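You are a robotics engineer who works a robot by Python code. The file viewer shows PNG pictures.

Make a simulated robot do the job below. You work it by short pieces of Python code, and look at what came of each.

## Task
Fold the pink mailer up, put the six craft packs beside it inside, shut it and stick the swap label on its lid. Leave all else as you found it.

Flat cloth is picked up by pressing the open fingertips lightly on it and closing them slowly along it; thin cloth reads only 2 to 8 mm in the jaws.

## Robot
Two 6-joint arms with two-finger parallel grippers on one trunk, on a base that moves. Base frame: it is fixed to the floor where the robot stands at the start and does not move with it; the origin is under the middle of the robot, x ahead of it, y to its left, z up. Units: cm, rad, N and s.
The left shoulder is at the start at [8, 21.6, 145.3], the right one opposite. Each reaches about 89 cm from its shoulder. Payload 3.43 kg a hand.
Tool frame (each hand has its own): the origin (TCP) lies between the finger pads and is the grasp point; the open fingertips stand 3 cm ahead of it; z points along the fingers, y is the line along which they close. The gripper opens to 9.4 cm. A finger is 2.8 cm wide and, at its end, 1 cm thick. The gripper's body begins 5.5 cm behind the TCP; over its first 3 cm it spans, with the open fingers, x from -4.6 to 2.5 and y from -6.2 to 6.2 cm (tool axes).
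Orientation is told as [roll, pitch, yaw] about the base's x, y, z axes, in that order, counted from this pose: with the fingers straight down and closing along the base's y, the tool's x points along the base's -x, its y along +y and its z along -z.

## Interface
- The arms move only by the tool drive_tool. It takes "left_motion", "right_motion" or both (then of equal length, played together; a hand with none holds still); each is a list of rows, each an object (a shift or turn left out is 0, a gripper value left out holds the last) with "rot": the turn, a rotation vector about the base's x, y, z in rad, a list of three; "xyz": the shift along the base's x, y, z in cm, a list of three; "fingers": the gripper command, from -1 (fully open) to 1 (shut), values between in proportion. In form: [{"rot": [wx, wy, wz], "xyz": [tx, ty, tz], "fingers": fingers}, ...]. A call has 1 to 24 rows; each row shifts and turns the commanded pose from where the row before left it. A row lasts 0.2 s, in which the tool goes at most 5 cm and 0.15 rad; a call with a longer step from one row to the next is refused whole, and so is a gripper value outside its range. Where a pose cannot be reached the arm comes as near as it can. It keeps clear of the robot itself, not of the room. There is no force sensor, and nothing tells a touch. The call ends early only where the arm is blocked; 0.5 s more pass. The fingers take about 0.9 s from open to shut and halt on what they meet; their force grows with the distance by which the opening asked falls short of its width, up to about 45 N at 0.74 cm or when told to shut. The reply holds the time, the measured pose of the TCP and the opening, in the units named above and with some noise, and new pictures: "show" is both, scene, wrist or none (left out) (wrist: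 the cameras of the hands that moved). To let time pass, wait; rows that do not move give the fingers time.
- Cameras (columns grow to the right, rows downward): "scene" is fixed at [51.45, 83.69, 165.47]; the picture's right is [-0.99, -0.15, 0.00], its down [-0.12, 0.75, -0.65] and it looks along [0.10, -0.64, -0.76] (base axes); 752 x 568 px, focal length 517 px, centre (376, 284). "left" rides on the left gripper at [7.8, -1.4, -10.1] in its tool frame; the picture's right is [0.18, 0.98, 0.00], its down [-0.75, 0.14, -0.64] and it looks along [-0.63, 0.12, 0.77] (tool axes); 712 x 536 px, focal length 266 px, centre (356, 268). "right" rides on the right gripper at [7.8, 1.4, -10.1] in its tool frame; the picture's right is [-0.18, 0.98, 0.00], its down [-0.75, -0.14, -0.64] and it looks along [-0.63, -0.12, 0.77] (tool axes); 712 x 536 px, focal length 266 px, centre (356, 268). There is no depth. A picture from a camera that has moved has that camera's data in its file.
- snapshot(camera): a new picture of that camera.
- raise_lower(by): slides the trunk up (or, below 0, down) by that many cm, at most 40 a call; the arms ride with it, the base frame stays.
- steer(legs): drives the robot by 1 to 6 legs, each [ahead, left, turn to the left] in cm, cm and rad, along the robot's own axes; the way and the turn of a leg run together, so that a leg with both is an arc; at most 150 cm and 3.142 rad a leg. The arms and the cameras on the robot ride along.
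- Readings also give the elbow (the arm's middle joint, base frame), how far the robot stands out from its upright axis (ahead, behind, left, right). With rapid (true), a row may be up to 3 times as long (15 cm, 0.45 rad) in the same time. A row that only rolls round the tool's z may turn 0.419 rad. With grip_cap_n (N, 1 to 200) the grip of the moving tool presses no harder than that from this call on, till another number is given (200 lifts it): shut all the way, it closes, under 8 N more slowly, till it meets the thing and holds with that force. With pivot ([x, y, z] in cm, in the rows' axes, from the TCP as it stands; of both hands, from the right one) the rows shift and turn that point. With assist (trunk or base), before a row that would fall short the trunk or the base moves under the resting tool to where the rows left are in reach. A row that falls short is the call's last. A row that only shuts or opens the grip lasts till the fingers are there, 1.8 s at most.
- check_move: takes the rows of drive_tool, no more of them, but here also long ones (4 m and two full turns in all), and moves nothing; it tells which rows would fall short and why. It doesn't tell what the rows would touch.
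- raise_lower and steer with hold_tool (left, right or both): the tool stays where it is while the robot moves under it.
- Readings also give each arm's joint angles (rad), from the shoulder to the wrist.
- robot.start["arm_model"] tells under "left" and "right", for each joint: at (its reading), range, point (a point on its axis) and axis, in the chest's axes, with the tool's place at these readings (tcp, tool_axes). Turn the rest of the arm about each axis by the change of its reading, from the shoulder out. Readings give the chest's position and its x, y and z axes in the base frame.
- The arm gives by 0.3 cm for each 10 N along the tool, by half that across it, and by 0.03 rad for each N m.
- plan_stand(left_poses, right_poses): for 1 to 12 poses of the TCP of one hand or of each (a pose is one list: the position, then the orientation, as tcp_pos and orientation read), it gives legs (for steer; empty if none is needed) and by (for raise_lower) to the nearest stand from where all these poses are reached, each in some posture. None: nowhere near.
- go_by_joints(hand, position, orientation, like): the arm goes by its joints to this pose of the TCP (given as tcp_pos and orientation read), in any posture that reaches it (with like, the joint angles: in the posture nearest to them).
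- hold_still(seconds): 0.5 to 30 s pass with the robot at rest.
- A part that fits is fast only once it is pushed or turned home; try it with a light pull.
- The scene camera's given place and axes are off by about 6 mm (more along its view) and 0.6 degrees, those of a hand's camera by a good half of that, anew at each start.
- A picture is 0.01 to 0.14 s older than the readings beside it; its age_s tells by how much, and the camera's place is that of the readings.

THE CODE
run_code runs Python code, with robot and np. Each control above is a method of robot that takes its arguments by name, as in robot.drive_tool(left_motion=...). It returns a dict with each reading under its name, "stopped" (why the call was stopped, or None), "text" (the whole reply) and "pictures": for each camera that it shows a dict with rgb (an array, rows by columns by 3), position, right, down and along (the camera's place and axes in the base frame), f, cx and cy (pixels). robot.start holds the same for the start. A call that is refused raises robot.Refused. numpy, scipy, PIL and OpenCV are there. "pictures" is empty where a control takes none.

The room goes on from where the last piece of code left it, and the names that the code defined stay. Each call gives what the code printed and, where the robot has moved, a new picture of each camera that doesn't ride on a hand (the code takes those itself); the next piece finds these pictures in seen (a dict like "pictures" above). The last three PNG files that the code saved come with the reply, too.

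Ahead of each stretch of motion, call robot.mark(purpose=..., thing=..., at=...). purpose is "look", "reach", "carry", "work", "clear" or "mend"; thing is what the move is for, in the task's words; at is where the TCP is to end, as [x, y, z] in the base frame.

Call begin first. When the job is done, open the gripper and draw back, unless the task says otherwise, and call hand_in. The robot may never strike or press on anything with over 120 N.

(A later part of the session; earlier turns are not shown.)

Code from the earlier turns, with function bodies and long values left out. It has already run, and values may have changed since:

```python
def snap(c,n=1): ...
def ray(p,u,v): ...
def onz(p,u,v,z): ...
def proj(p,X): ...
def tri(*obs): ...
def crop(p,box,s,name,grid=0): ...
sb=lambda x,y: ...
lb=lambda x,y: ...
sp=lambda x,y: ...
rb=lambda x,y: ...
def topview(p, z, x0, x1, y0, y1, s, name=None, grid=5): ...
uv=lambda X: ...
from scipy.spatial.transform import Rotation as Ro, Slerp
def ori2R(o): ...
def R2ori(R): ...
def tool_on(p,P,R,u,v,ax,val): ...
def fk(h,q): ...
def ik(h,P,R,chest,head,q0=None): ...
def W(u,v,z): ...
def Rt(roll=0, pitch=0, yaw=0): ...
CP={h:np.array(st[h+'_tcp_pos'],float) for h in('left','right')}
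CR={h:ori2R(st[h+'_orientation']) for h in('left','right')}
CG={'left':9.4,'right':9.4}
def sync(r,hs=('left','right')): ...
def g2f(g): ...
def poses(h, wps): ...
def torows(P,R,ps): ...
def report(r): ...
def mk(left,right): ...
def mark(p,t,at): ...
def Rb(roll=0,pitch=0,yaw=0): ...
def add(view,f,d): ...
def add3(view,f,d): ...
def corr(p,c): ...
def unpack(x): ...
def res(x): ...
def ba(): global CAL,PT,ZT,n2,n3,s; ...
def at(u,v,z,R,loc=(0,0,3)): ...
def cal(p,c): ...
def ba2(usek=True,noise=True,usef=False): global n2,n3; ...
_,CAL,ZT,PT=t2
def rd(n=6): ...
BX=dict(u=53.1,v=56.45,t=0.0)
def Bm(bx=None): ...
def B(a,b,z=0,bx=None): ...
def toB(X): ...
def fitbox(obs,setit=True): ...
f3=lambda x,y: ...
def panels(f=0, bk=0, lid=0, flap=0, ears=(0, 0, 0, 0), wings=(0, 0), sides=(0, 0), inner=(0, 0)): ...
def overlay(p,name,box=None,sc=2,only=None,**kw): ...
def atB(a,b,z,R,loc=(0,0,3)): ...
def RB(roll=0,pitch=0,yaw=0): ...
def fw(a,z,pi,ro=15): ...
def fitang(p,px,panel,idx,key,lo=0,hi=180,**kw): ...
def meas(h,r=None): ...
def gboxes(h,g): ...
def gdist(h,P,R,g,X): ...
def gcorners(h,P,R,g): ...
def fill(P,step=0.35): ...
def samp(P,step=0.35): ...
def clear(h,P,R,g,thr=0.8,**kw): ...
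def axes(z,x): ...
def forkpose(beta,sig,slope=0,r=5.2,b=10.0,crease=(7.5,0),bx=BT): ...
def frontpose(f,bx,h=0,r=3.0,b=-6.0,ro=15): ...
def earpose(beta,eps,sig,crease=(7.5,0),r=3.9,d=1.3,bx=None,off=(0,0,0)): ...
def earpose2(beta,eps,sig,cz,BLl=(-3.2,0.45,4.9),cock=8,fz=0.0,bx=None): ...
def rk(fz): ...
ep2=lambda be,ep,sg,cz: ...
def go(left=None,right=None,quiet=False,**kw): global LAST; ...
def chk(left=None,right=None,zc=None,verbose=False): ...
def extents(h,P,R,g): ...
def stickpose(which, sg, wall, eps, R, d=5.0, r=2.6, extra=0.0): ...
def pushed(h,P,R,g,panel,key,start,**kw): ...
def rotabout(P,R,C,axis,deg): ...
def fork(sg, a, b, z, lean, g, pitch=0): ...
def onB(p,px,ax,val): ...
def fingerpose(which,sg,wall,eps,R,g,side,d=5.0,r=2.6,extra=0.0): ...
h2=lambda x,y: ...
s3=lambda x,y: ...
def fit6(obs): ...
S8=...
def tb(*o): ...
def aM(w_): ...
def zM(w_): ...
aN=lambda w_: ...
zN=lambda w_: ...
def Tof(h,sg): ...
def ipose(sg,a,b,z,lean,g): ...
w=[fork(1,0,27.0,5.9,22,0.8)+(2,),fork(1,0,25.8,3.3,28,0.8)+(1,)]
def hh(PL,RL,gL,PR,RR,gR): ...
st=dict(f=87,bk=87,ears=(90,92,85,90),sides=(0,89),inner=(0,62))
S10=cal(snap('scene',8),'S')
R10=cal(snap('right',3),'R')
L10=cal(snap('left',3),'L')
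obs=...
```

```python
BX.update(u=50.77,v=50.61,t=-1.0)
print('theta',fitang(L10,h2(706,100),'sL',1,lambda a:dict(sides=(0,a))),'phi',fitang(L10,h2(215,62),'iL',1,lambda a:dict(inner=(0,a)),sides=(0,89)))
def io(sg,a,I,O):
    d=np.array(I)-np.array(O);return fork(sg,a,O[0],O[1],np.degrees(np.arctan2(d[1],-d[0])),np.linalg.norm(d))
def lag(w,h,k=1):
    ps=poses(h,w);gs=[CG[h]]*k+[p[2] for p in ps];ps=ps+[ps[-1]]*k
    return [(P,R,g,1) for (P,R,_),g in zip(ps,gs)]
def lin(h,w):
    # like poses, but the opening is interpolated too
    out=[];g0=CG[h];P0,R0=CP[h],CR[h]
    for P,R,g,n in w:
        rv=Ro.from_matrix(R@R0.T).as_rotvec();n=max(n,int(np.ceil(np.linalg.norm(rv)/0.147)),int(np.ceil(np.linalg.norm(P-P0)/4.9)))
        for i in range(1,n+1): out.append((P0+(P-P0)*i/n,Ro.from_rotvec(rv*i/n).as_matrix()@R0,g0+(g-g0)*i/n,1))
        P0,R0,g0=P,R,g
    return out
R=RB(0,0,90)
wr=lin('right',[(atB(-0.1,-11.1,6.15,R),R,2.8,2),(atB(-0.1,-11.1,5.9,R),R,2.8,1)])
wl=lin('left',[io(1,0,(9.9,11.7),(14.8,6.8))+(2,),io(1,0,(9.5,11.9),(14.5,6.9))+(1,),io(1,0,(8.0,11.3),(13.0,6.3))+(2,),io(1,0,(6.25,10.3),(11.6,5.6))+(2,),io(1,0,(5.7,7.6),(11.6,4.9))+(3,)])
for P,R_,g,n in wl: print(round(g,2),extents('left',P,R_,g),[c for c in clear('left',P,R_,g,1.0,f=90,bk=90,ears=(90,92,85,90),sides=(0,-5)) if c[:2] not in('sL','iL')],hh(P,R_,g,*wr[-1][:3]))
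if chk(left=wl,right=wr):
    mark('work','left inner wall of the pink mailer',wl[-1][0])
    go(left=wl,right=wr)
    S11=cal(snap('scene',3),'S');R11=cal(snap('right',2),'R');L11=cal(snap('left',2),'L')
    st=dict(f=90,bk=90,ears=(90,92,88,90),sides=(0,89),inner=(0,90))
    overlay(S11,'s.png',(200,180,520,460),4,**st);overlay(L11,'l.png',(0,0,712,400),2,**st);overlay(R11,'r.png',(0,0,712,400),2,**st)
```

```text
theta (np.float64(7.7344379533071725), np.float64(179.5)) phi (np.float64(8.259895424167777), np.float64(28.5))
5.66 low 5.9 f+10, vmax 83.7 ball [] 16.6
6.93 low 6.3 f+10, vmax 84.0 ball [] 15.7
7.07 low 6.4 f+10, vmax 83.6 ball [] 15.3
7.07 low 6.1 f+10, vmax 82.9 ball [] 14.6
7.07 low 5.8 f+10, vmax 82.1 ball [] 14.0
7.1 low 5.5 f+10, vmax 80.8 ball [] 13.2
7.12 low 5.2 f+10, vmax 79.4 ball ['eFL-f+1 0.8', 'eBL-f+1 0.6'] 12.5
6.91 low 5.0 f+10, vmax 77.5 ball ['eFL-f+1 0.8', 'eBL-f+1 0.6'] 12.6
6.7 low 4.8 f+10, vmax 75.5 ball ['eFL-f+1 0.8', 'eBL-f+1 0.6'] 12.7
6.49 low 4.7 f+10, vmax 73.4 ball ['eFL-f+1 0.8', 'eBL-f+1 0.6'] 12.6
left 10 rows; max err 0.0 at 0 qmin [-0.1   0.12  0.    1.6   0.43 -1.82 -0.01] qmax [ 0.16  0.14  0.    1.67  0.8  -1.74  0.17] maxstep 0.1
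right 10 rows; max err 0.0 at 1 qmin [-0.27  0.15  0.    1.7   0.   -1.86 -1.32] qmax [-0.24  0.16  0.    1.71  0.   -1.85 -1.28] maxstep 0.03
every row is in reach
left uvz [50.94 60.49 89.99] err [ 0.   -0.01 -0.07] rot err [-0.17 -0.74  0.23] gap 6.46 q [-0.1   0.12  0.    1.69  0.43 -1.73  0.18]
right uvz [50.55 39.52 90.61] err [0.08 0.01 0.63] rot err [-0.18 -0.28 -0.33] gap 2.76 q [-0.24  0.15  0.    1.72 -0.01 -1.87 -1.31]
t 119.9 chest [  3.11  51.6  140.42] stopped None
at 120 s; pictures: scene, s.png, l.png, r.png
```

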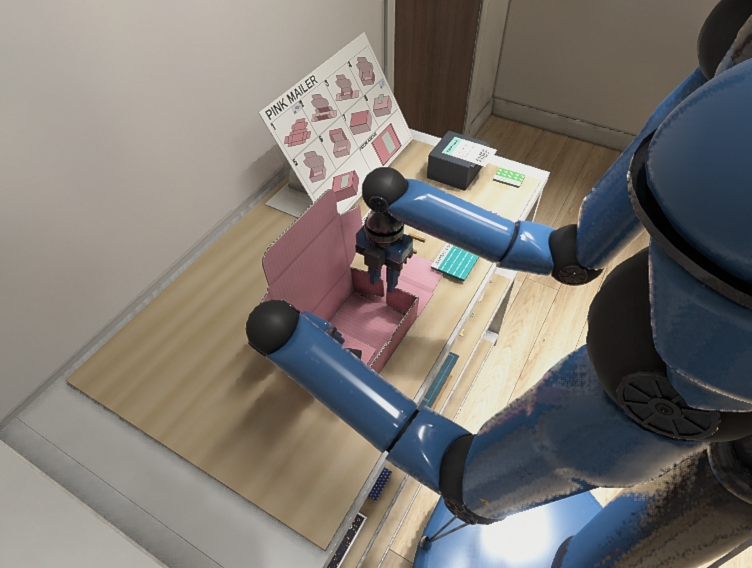

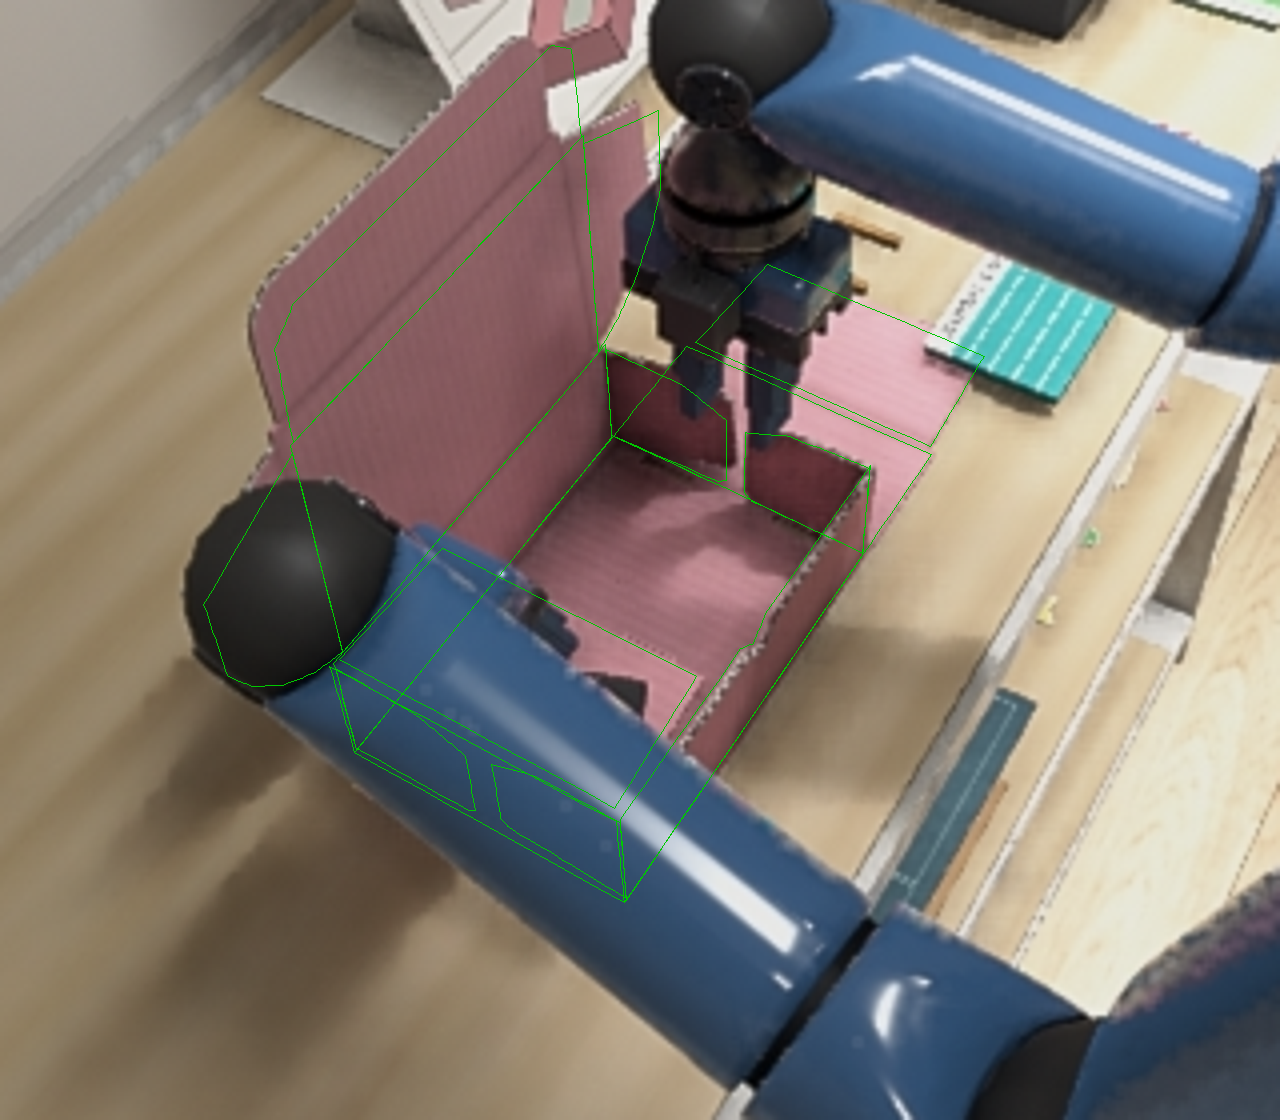

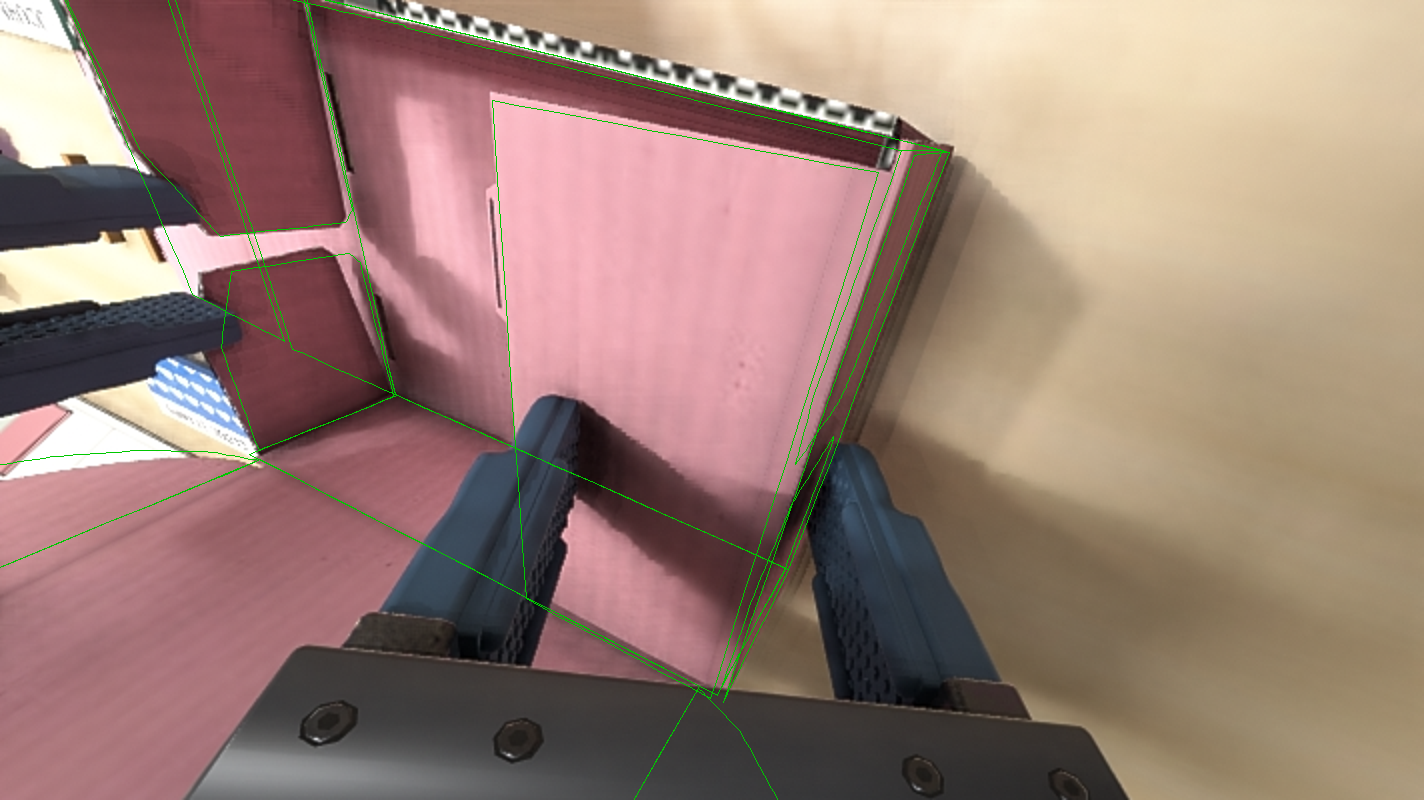

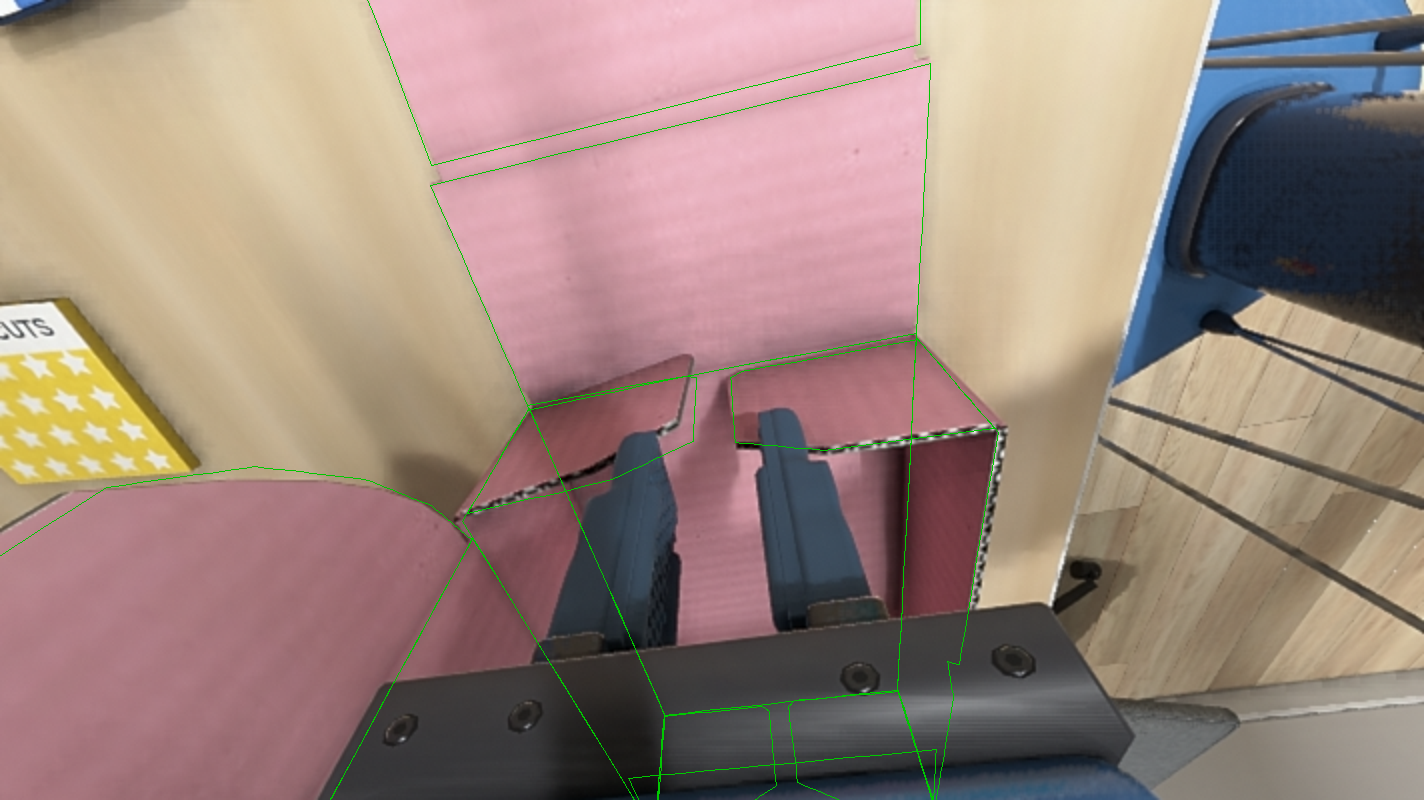

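```python
wl=lin('left',[io(1,0,(6.05,5.0),(11.55,3.7))+(3,),io(1,0,(8.0,3.0),(11.5,2.7))+(3,)])
wl=lag(wl,'left')
for P,R_,g,n in wl: print(round(g,2),toB(P+R_@[0,-g/2,3]).round(1),toB(P+R_@[0,g/2,3]).round(1),[c for c in clear('left',P,R_,g,1.0,f=90,bk=90,ears=(90,92,85,90),sides=(0,-5)) if c[:2] not in('sL','iL')],hh(P,R_,g,*wr[-1][:3]))
if chk(left=wl):
    mark('work','left inner wall of the pink mailer',wl[-1][0])
    go(left=wl)
    S11=cal(snap('scene',3),'S');R11=cal(snap('right',2),'R');L11=cal(snap('left',2),'L')
    st=dict(f=89,bk=88,ears=(90,92,82,90),sides=(0,89),inner=(0,152))
    overlay(S11,'s.png',(200,180,520,460),4,**st);overlay(L11,'l.png',(0,0,712,400),2,**st);overlay(R11,'r.png',(0,0,712,400),2,**st)
```

```text
6.49 [-0.   5.7  6.8] [ 0.  11.7  4.5] ['eFL-f+1 0.9', 'eBL-f+1 0.7'] 12.7
6.21 [0.  5.8 5.9] [-0.  11.7  4.1] ['eFL-f+1 0.9', 'eBL-f+1 0.7'] 12.4
5.93 [-0.   5.9  5. ] [-0.  11.7  3.7] ['eFL-f+1 0.9', 'eBL-f+1 0.6'] 11.9
5.65 [-0.   6.3  4.4] [-0.  11.9  3.3] ['eBL-f+1 0.8'] 11.8
4.94 [0.  7.  3.7] [ 0.  11.9  3. ] ['eBL-f+1 0.8'] 11.8
4.23 [0.  7.6 3. ] [ 0.  11.9  2.7] ['eBL-f+1 0.8'] 11.7
3.51 [0. 8. 3.] [ 0.  11.5  2.7] ['eFL-f+1 0.7', 'eBL-f+1 0.5'] 11.7
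left 7 rows; max err 0.0 at 1 qmin [-0.26  0.13  0.    1.6   0.08 -1.74  0.19] qmax [-0.13  0.16  0.    1.67  0.37 -1.73  0.26] maxstep 0.07
every row is in reach
left uvz [50.82 60.62 86.73] err [-0.12  0.   -0.19] rot err [-0.33 -0.62 -0.12] gap 3.55 q [-0.27  0.15  0.    1.61  0.09 -1.72  0.26]
right uvz [50.55 39.51 90.61] err [ 0.07 -0.    0.63] rot err [-0.18 -0.28 -0.33] gap 2.76 q [-0.24  0.15  0.    1.72 -0.   -1.87 -1.31]
t 122.1 chest [  3.12  51.57 140.42] stopped None
at 122 s; pictures: scene, s.png, l.png, r.png
```

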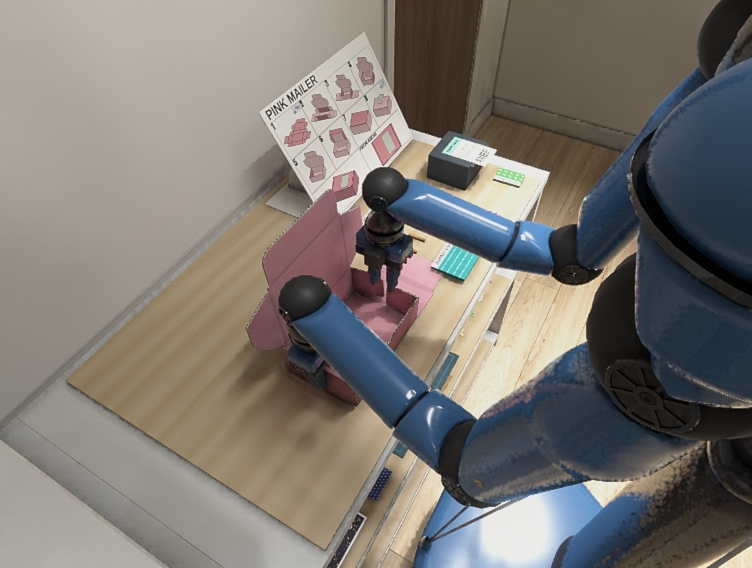

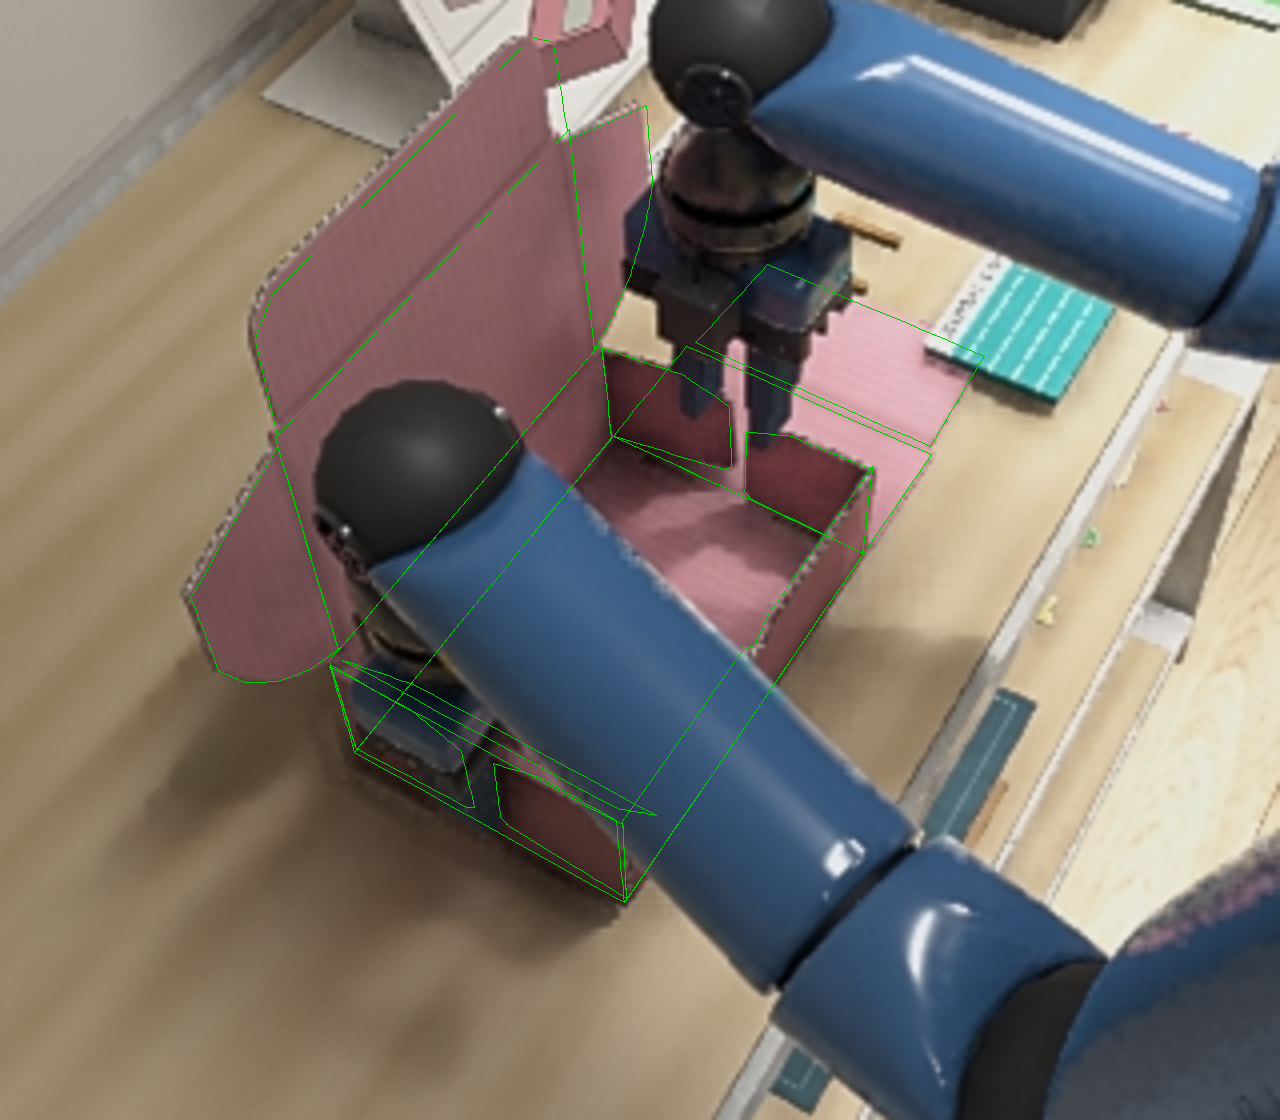

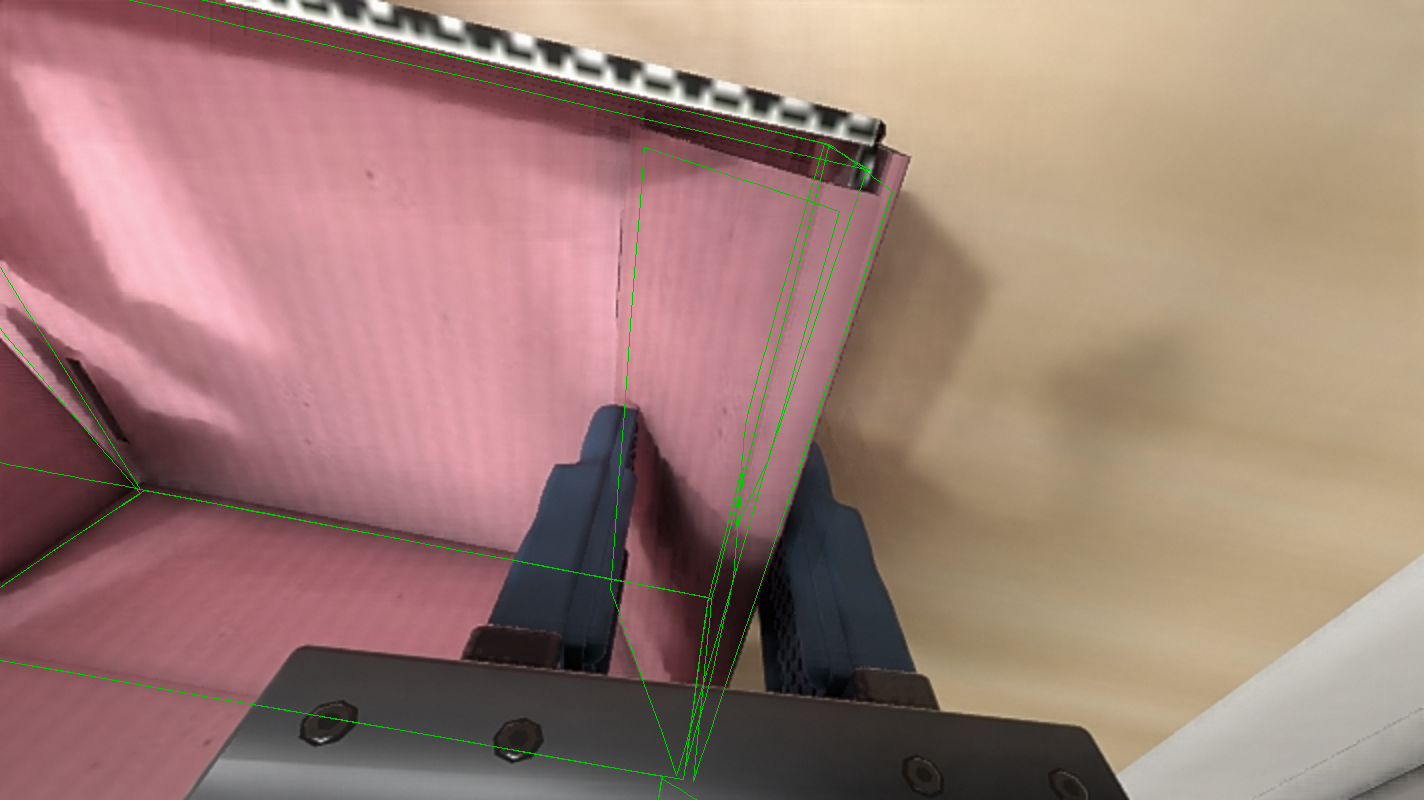

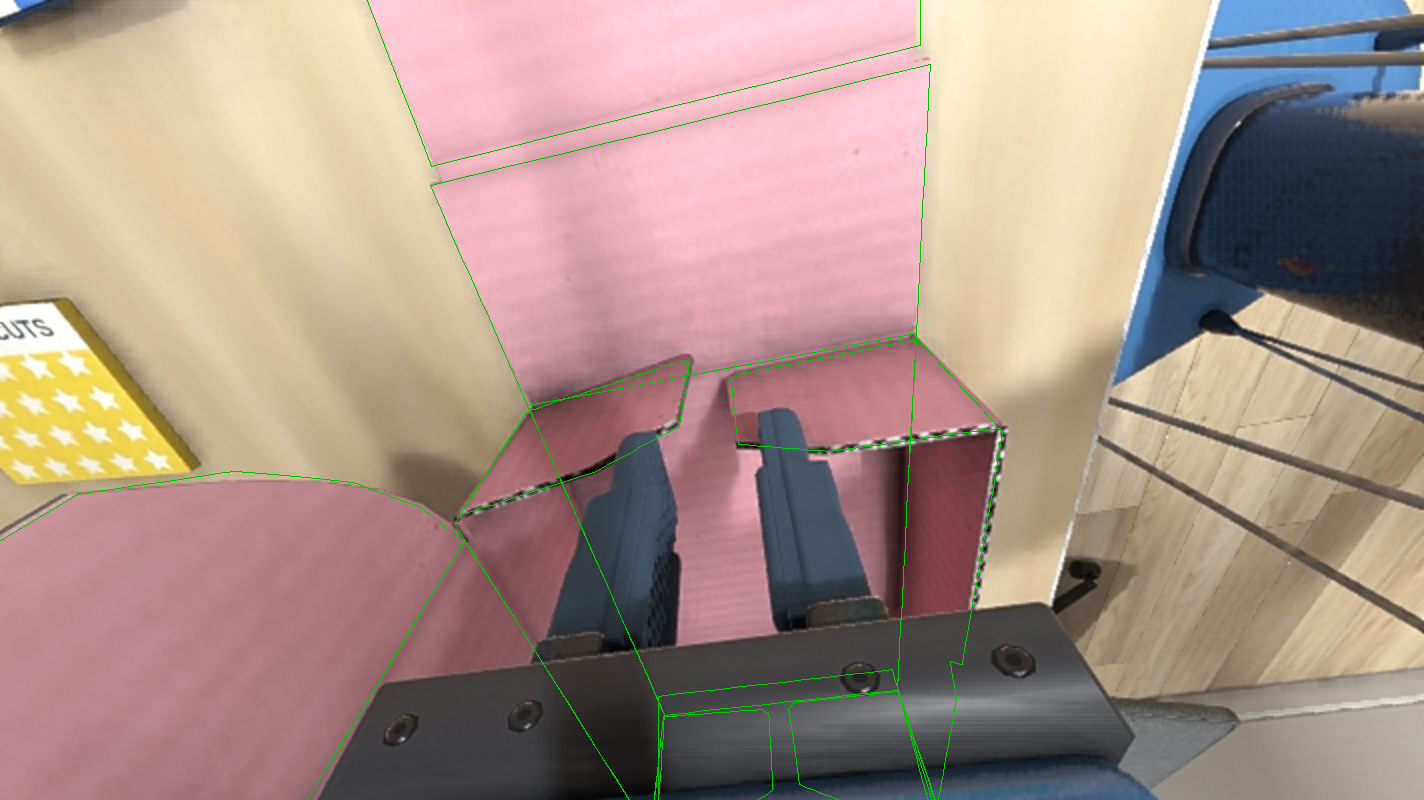

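```python
R=RB(0,0,0)
wl=[(atB(0,10.15,2.8,RB(-3,0,0)),RB(-3,0,0),3.5,1),(atB(0,10.55,2.7,RB(-1,0,0)),RB(-1,0,0),2.8,1),(atB(0,10.9,2.65,R),R,2.0,1),(atB(0,11.0,2.6,R),R,1.4,1),(None,None,0,3)]
mark('work','left inner wall of the pink mailer',wl[-2][0])
r=go(left=wl);print(r['text'])
S11=cal(snap('scene',3),'S');R11=cal(snap('right',2),'R');L11=cal(snap('left',4),'L')
st=dict(f=89,bk=88,ears=(90,90,82,90),sides=(0,90),inner=(0,180))
crop(L11,(260,20,520,360),4,'l2.png',20);overlay(L11,'l.png',(0,0,712,400),2,**st);crop(R11,(0,0,712,536),2,'r.png')
```

```text
left uvz [50.86 61.66 86.81] err [-0.1   0.05  0.13] rot err [-1.79 -0.89  0.1 ] gap 1.5 q [-0.27  0.15  0.    1.61  0.03 -1.74  0.26]
right uvz [50.49 39.67 90.53] err [0.01 0.15 0.55] rot err [-0.12 -0.51 -0.28] gap 2.77 q [-0.24  0.15  0.    1.72 -0.   -1.87 -1.31]
t 123.9 chest [  3.04  51.82 140.36] stopped None
time: 123.9
left_tcp_pos: [69.58, 39.34, 86.81]
left_orientation: [-0.031, -0.016, -0.382]
left_finger_gap: 1.5
left_joint angles: [-0.271, 0.15, 0.0, 1.606, 0.028, -1.735, 0.262]
left_elbow: [44.39, 59.05, 104.94]
right_tcp_pos: [61.35, 18.94, 90.53]
right_orientation: [-0.009, 0.002, 1.182]
right_finger_gap: 2.77
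right_joint angles: [-0.239, 0.148, 0.0, 1.723, -0.003, -1.866, -1.312]
right_elbow: [30.03, 22.69, 105.21]
left joints allow a turn about the tool's z of: [3.142, -2.618]
trunk travel left (down, up): [-73.4, 10.6]
robot x, y, heading: [21.89, 46.98, -0.37]
stands out: [52.2, 38.2, 37.7, 36.5]
chest position: [21.41, 47.29, 140.36]
chest axes: [[0.9324, -0.3614, 0.0013], [0.3614, 0.9324, -0.0002], [-0.0012, 0.0007, 1.0]]
at 124 s; pictures: scene, l2.png, l.png, r.png
```

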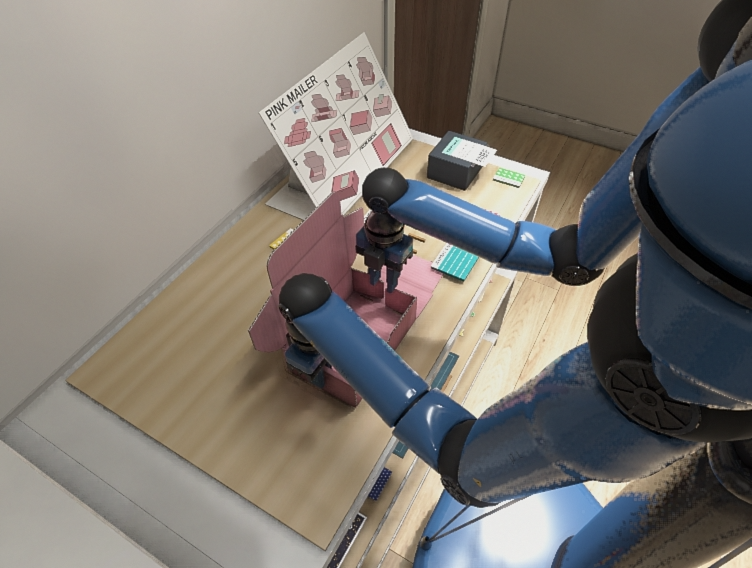

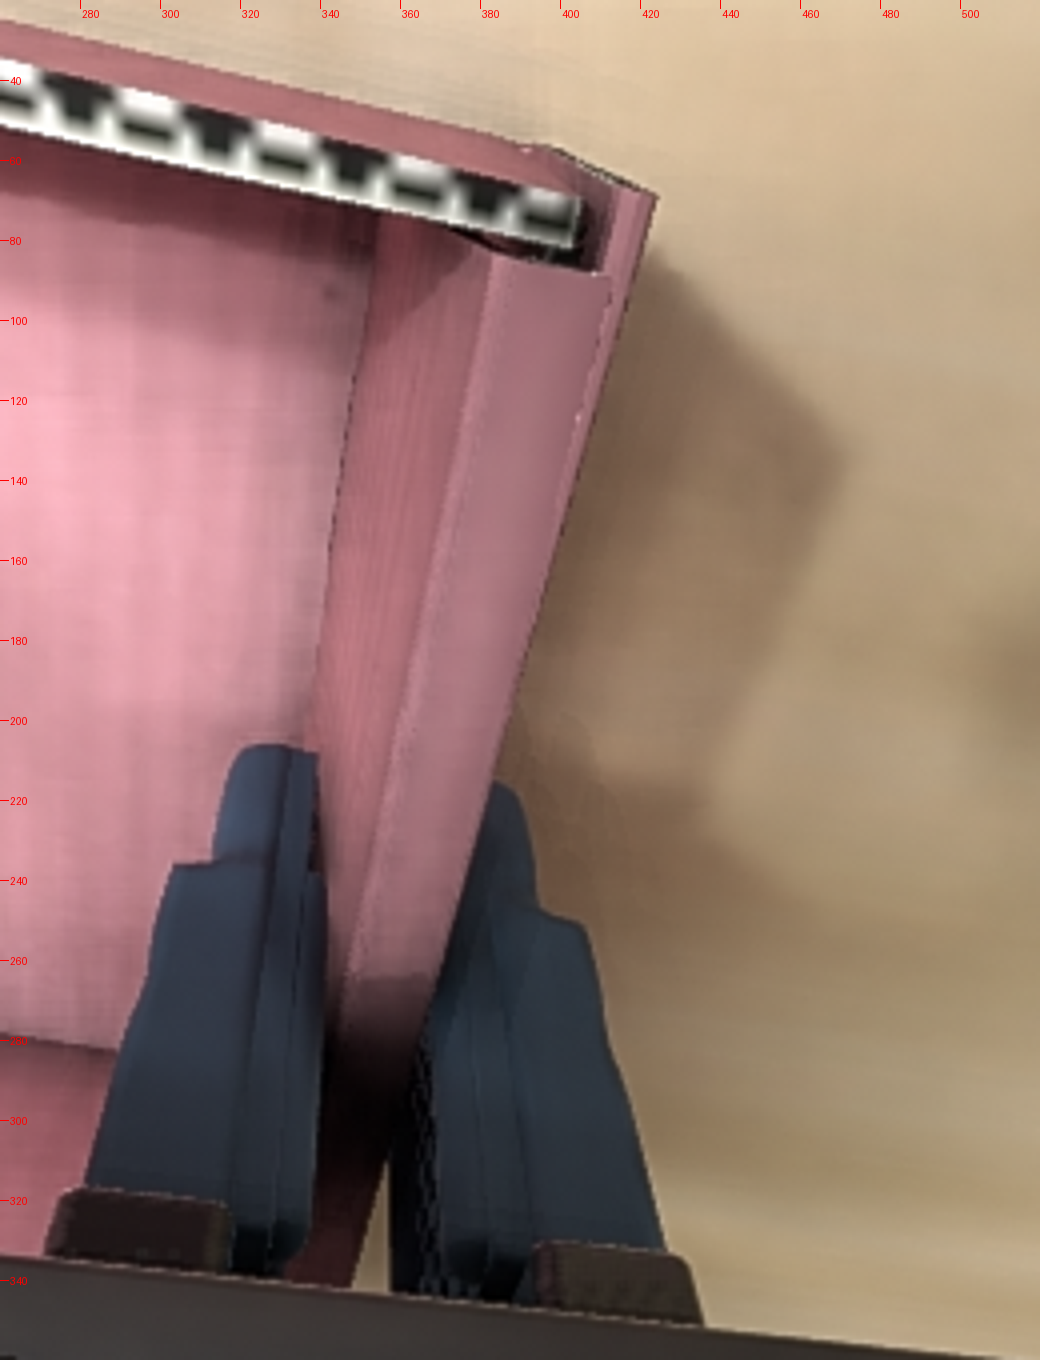

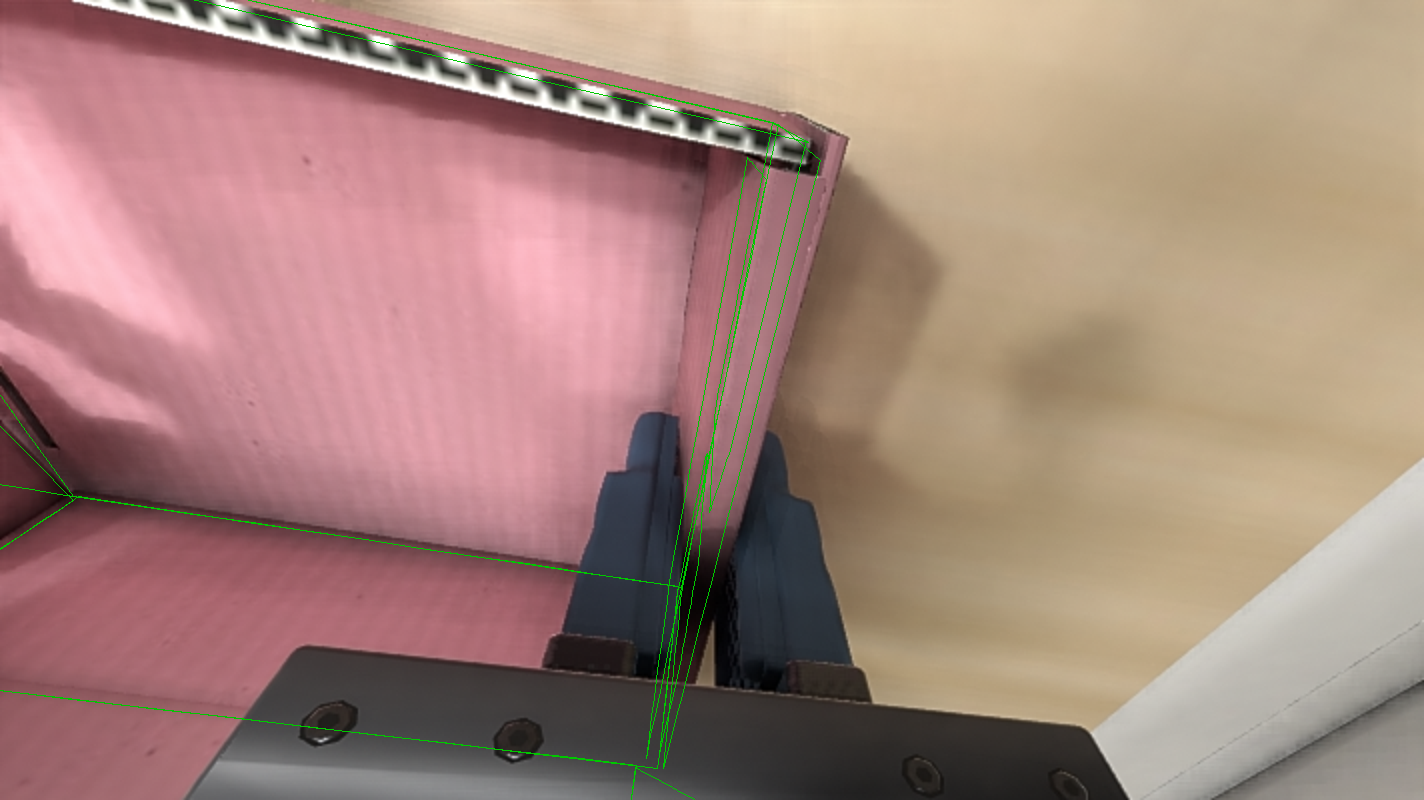

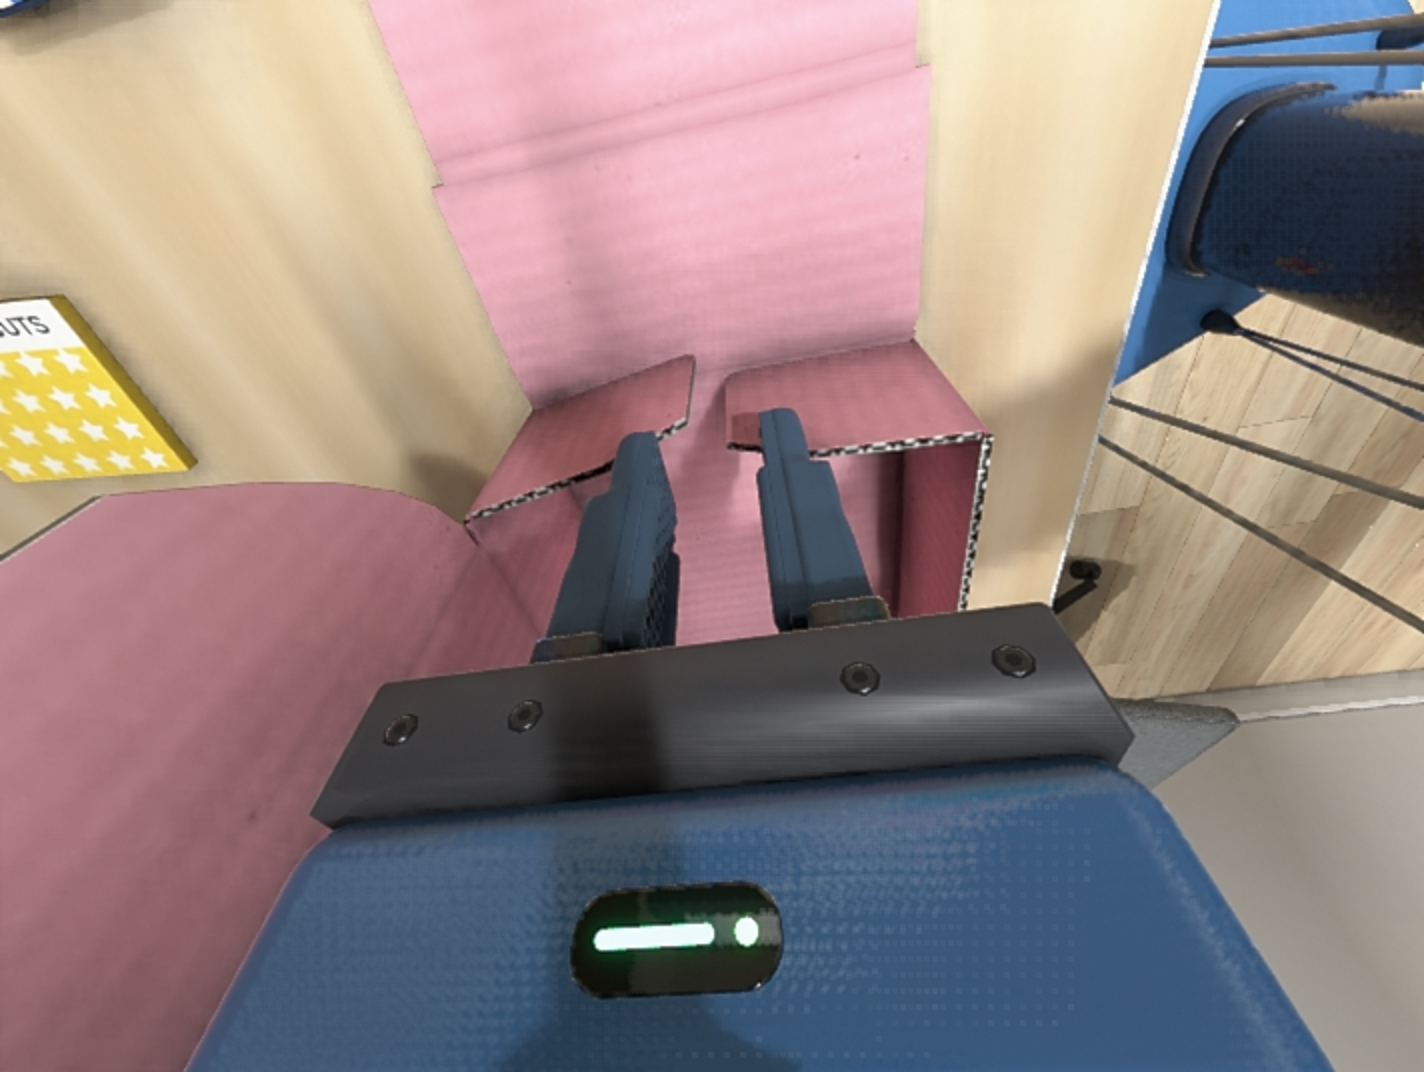

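```python
L11=cal(snap('left',8),'L')
crop(L11,(320,40,440,220),7,'l2.png',10)
c4=lambda x,y:(260+x/4,20+y/4)
for px in [(376,215),(352,400),(330,550),(312,690)]: print('foot',onB(L11,c4(*px),2,0.1).round(2))
for n,px in dict(stripIn=(490,252),stripOut=(612,275),outTop=(657,196),outTopIn=(620,187),frontTopIn=(575,247),frontTopOut=(582,200),outBot=(545,145)).items():
    print(n,'z7.45',onB(L11,c4(*px),2,7.45).round(2),'a-7.2',onB(L11,c4(*px),0,-7.2).round(2),'a-7.55',onB(L11,c4(*px),0,-7.55).round(2))
print(toB(np.array(L11['position'])))
```

```text
foot [-6.81  9.73  0.1 ]
foot [-4.92  9.76  0.1 ]
foot [-3.08  9.76  0.1 ]
foot [-1.04  9.79  0.1 ]
stripIn z7.45 [-7.34 10.59  7.45] a-7.2 [-7.2  10.7   5.85] a-7.55 [-7.55 10.42  9.97]
stripOut z7.45 [-7.36 11.32  7.45] a-7.2 [-7.2  11.63  5.52] a-7.55 [-7.55 10.94  9.8 ]
outTop z7.45 [-7.76 11.45  7.45] a-7.2 [ -7.2   15.   -12.21] a-7.55 [-7.55 12.77  0.11]
outTopIn z7.45 [-7.76 11.23  7.45] a-7.2 [ -7.2   14.24 -12.37] a-7.55 [-7.55 12.36  0.02]
frontTopIn z7.45 [-7.45 11.07  7.45] a-7.2 [-7.2  11.53  3.9 ] a-7.55 [-7.55 10.88  8.91]
frontTopOut z7.45 [-7.67 11.04  7.45] a-7.2 [-7.2  12.48 -3.93] a-7.55 [-7.55 11.4   4.63]
outBot z7.45 [-7.86 10.77  7.45] a-7.2 [ -7.2   14.86 -38.  ] a-7.55 [ -7.55  12.7  -13.97]
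[-7.97 10.1  14.94]
at 124 s; pictures: l2.png
```

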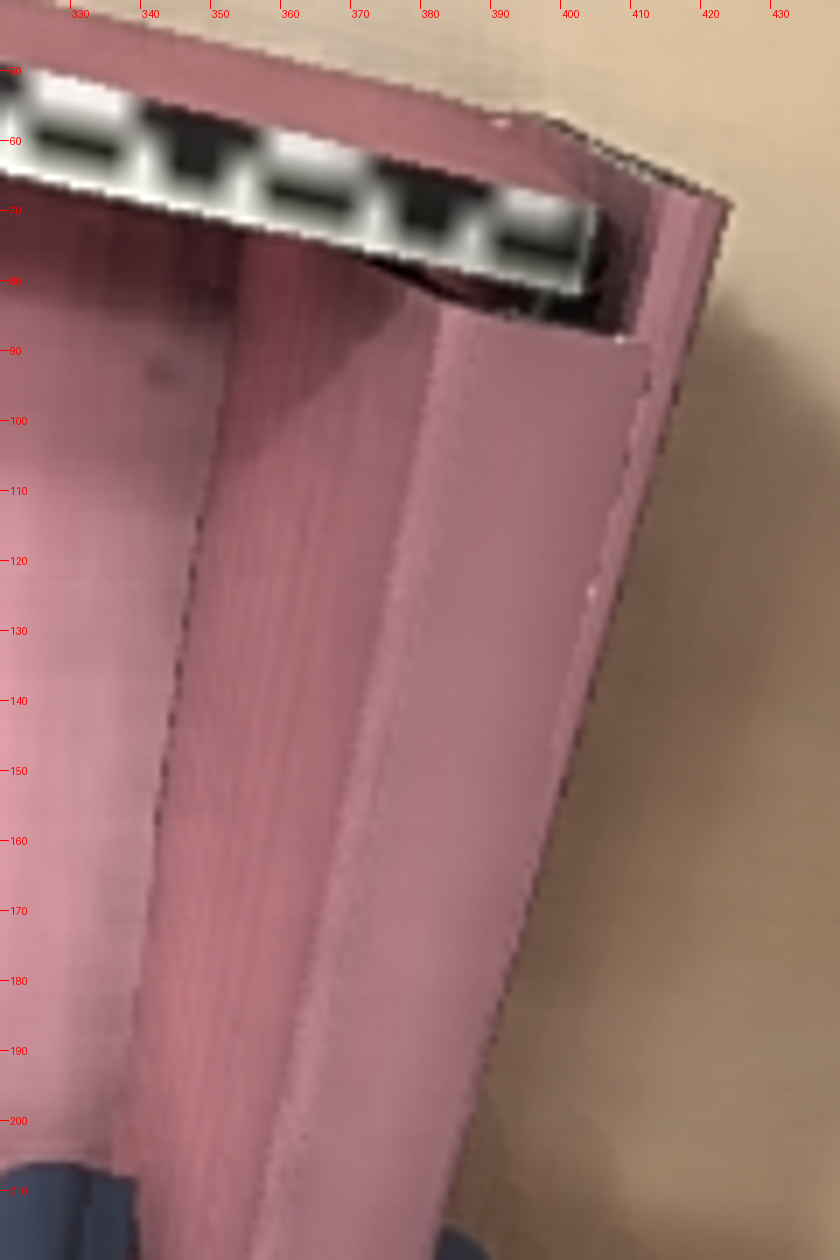

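```python
R=RB(1,0,0)
wl=[(atB(0,10.7,2.6,R),R,2.4,2),(atB(0,10.55,1.4,R),R,2.4,1),(atB(0,10.55,0.6,R),R,2.4,1),(atB(0,10.7,0.6,R),R,2.4,1),(atB(0,10.9,0.62,R),R,1.6,1),(atB(0,11.0,0.65,R),R,0,1),(None,None,0,3)]
mark('work','left inner wall of the pink mailer',wl[-2][0])
r=go(left=wl)
S11=cal(snap('scene',3),'S');R11=cal(snap('right',2),'R');L11=cal(snap('left',6),'L')
st=dict(f=90,bk=90,ears=(90,90,82,90),sides=(0,90),inner=(0,180))
crop(L11,(260,20,520,360),4,'l2.png',20);overlay(L11,'l.png',(0,0,712,400),2,**st)
```

```text
left uvz [50.93 61.53 85.09] err [-0.03 -0.03  0.36] rot err [-0.56 -0.91 -0.01] gap 1.27 q [-0.29  0.15  0.    1.54 -0.01 -1.68  0.28]
right uvz [50.5  39.59 90.47] err [0.02 0.07 0.49] rot err [-0.12 -0.17 -0.33] gap 2.81 q [-0.24  0.15  0.    1.72 -0.   -1.87 -1.31]
t 125.9 chest [  2.99  51.8  140.35] stopped None
at 126 s; pictures: scene, l2.png, l.png
```

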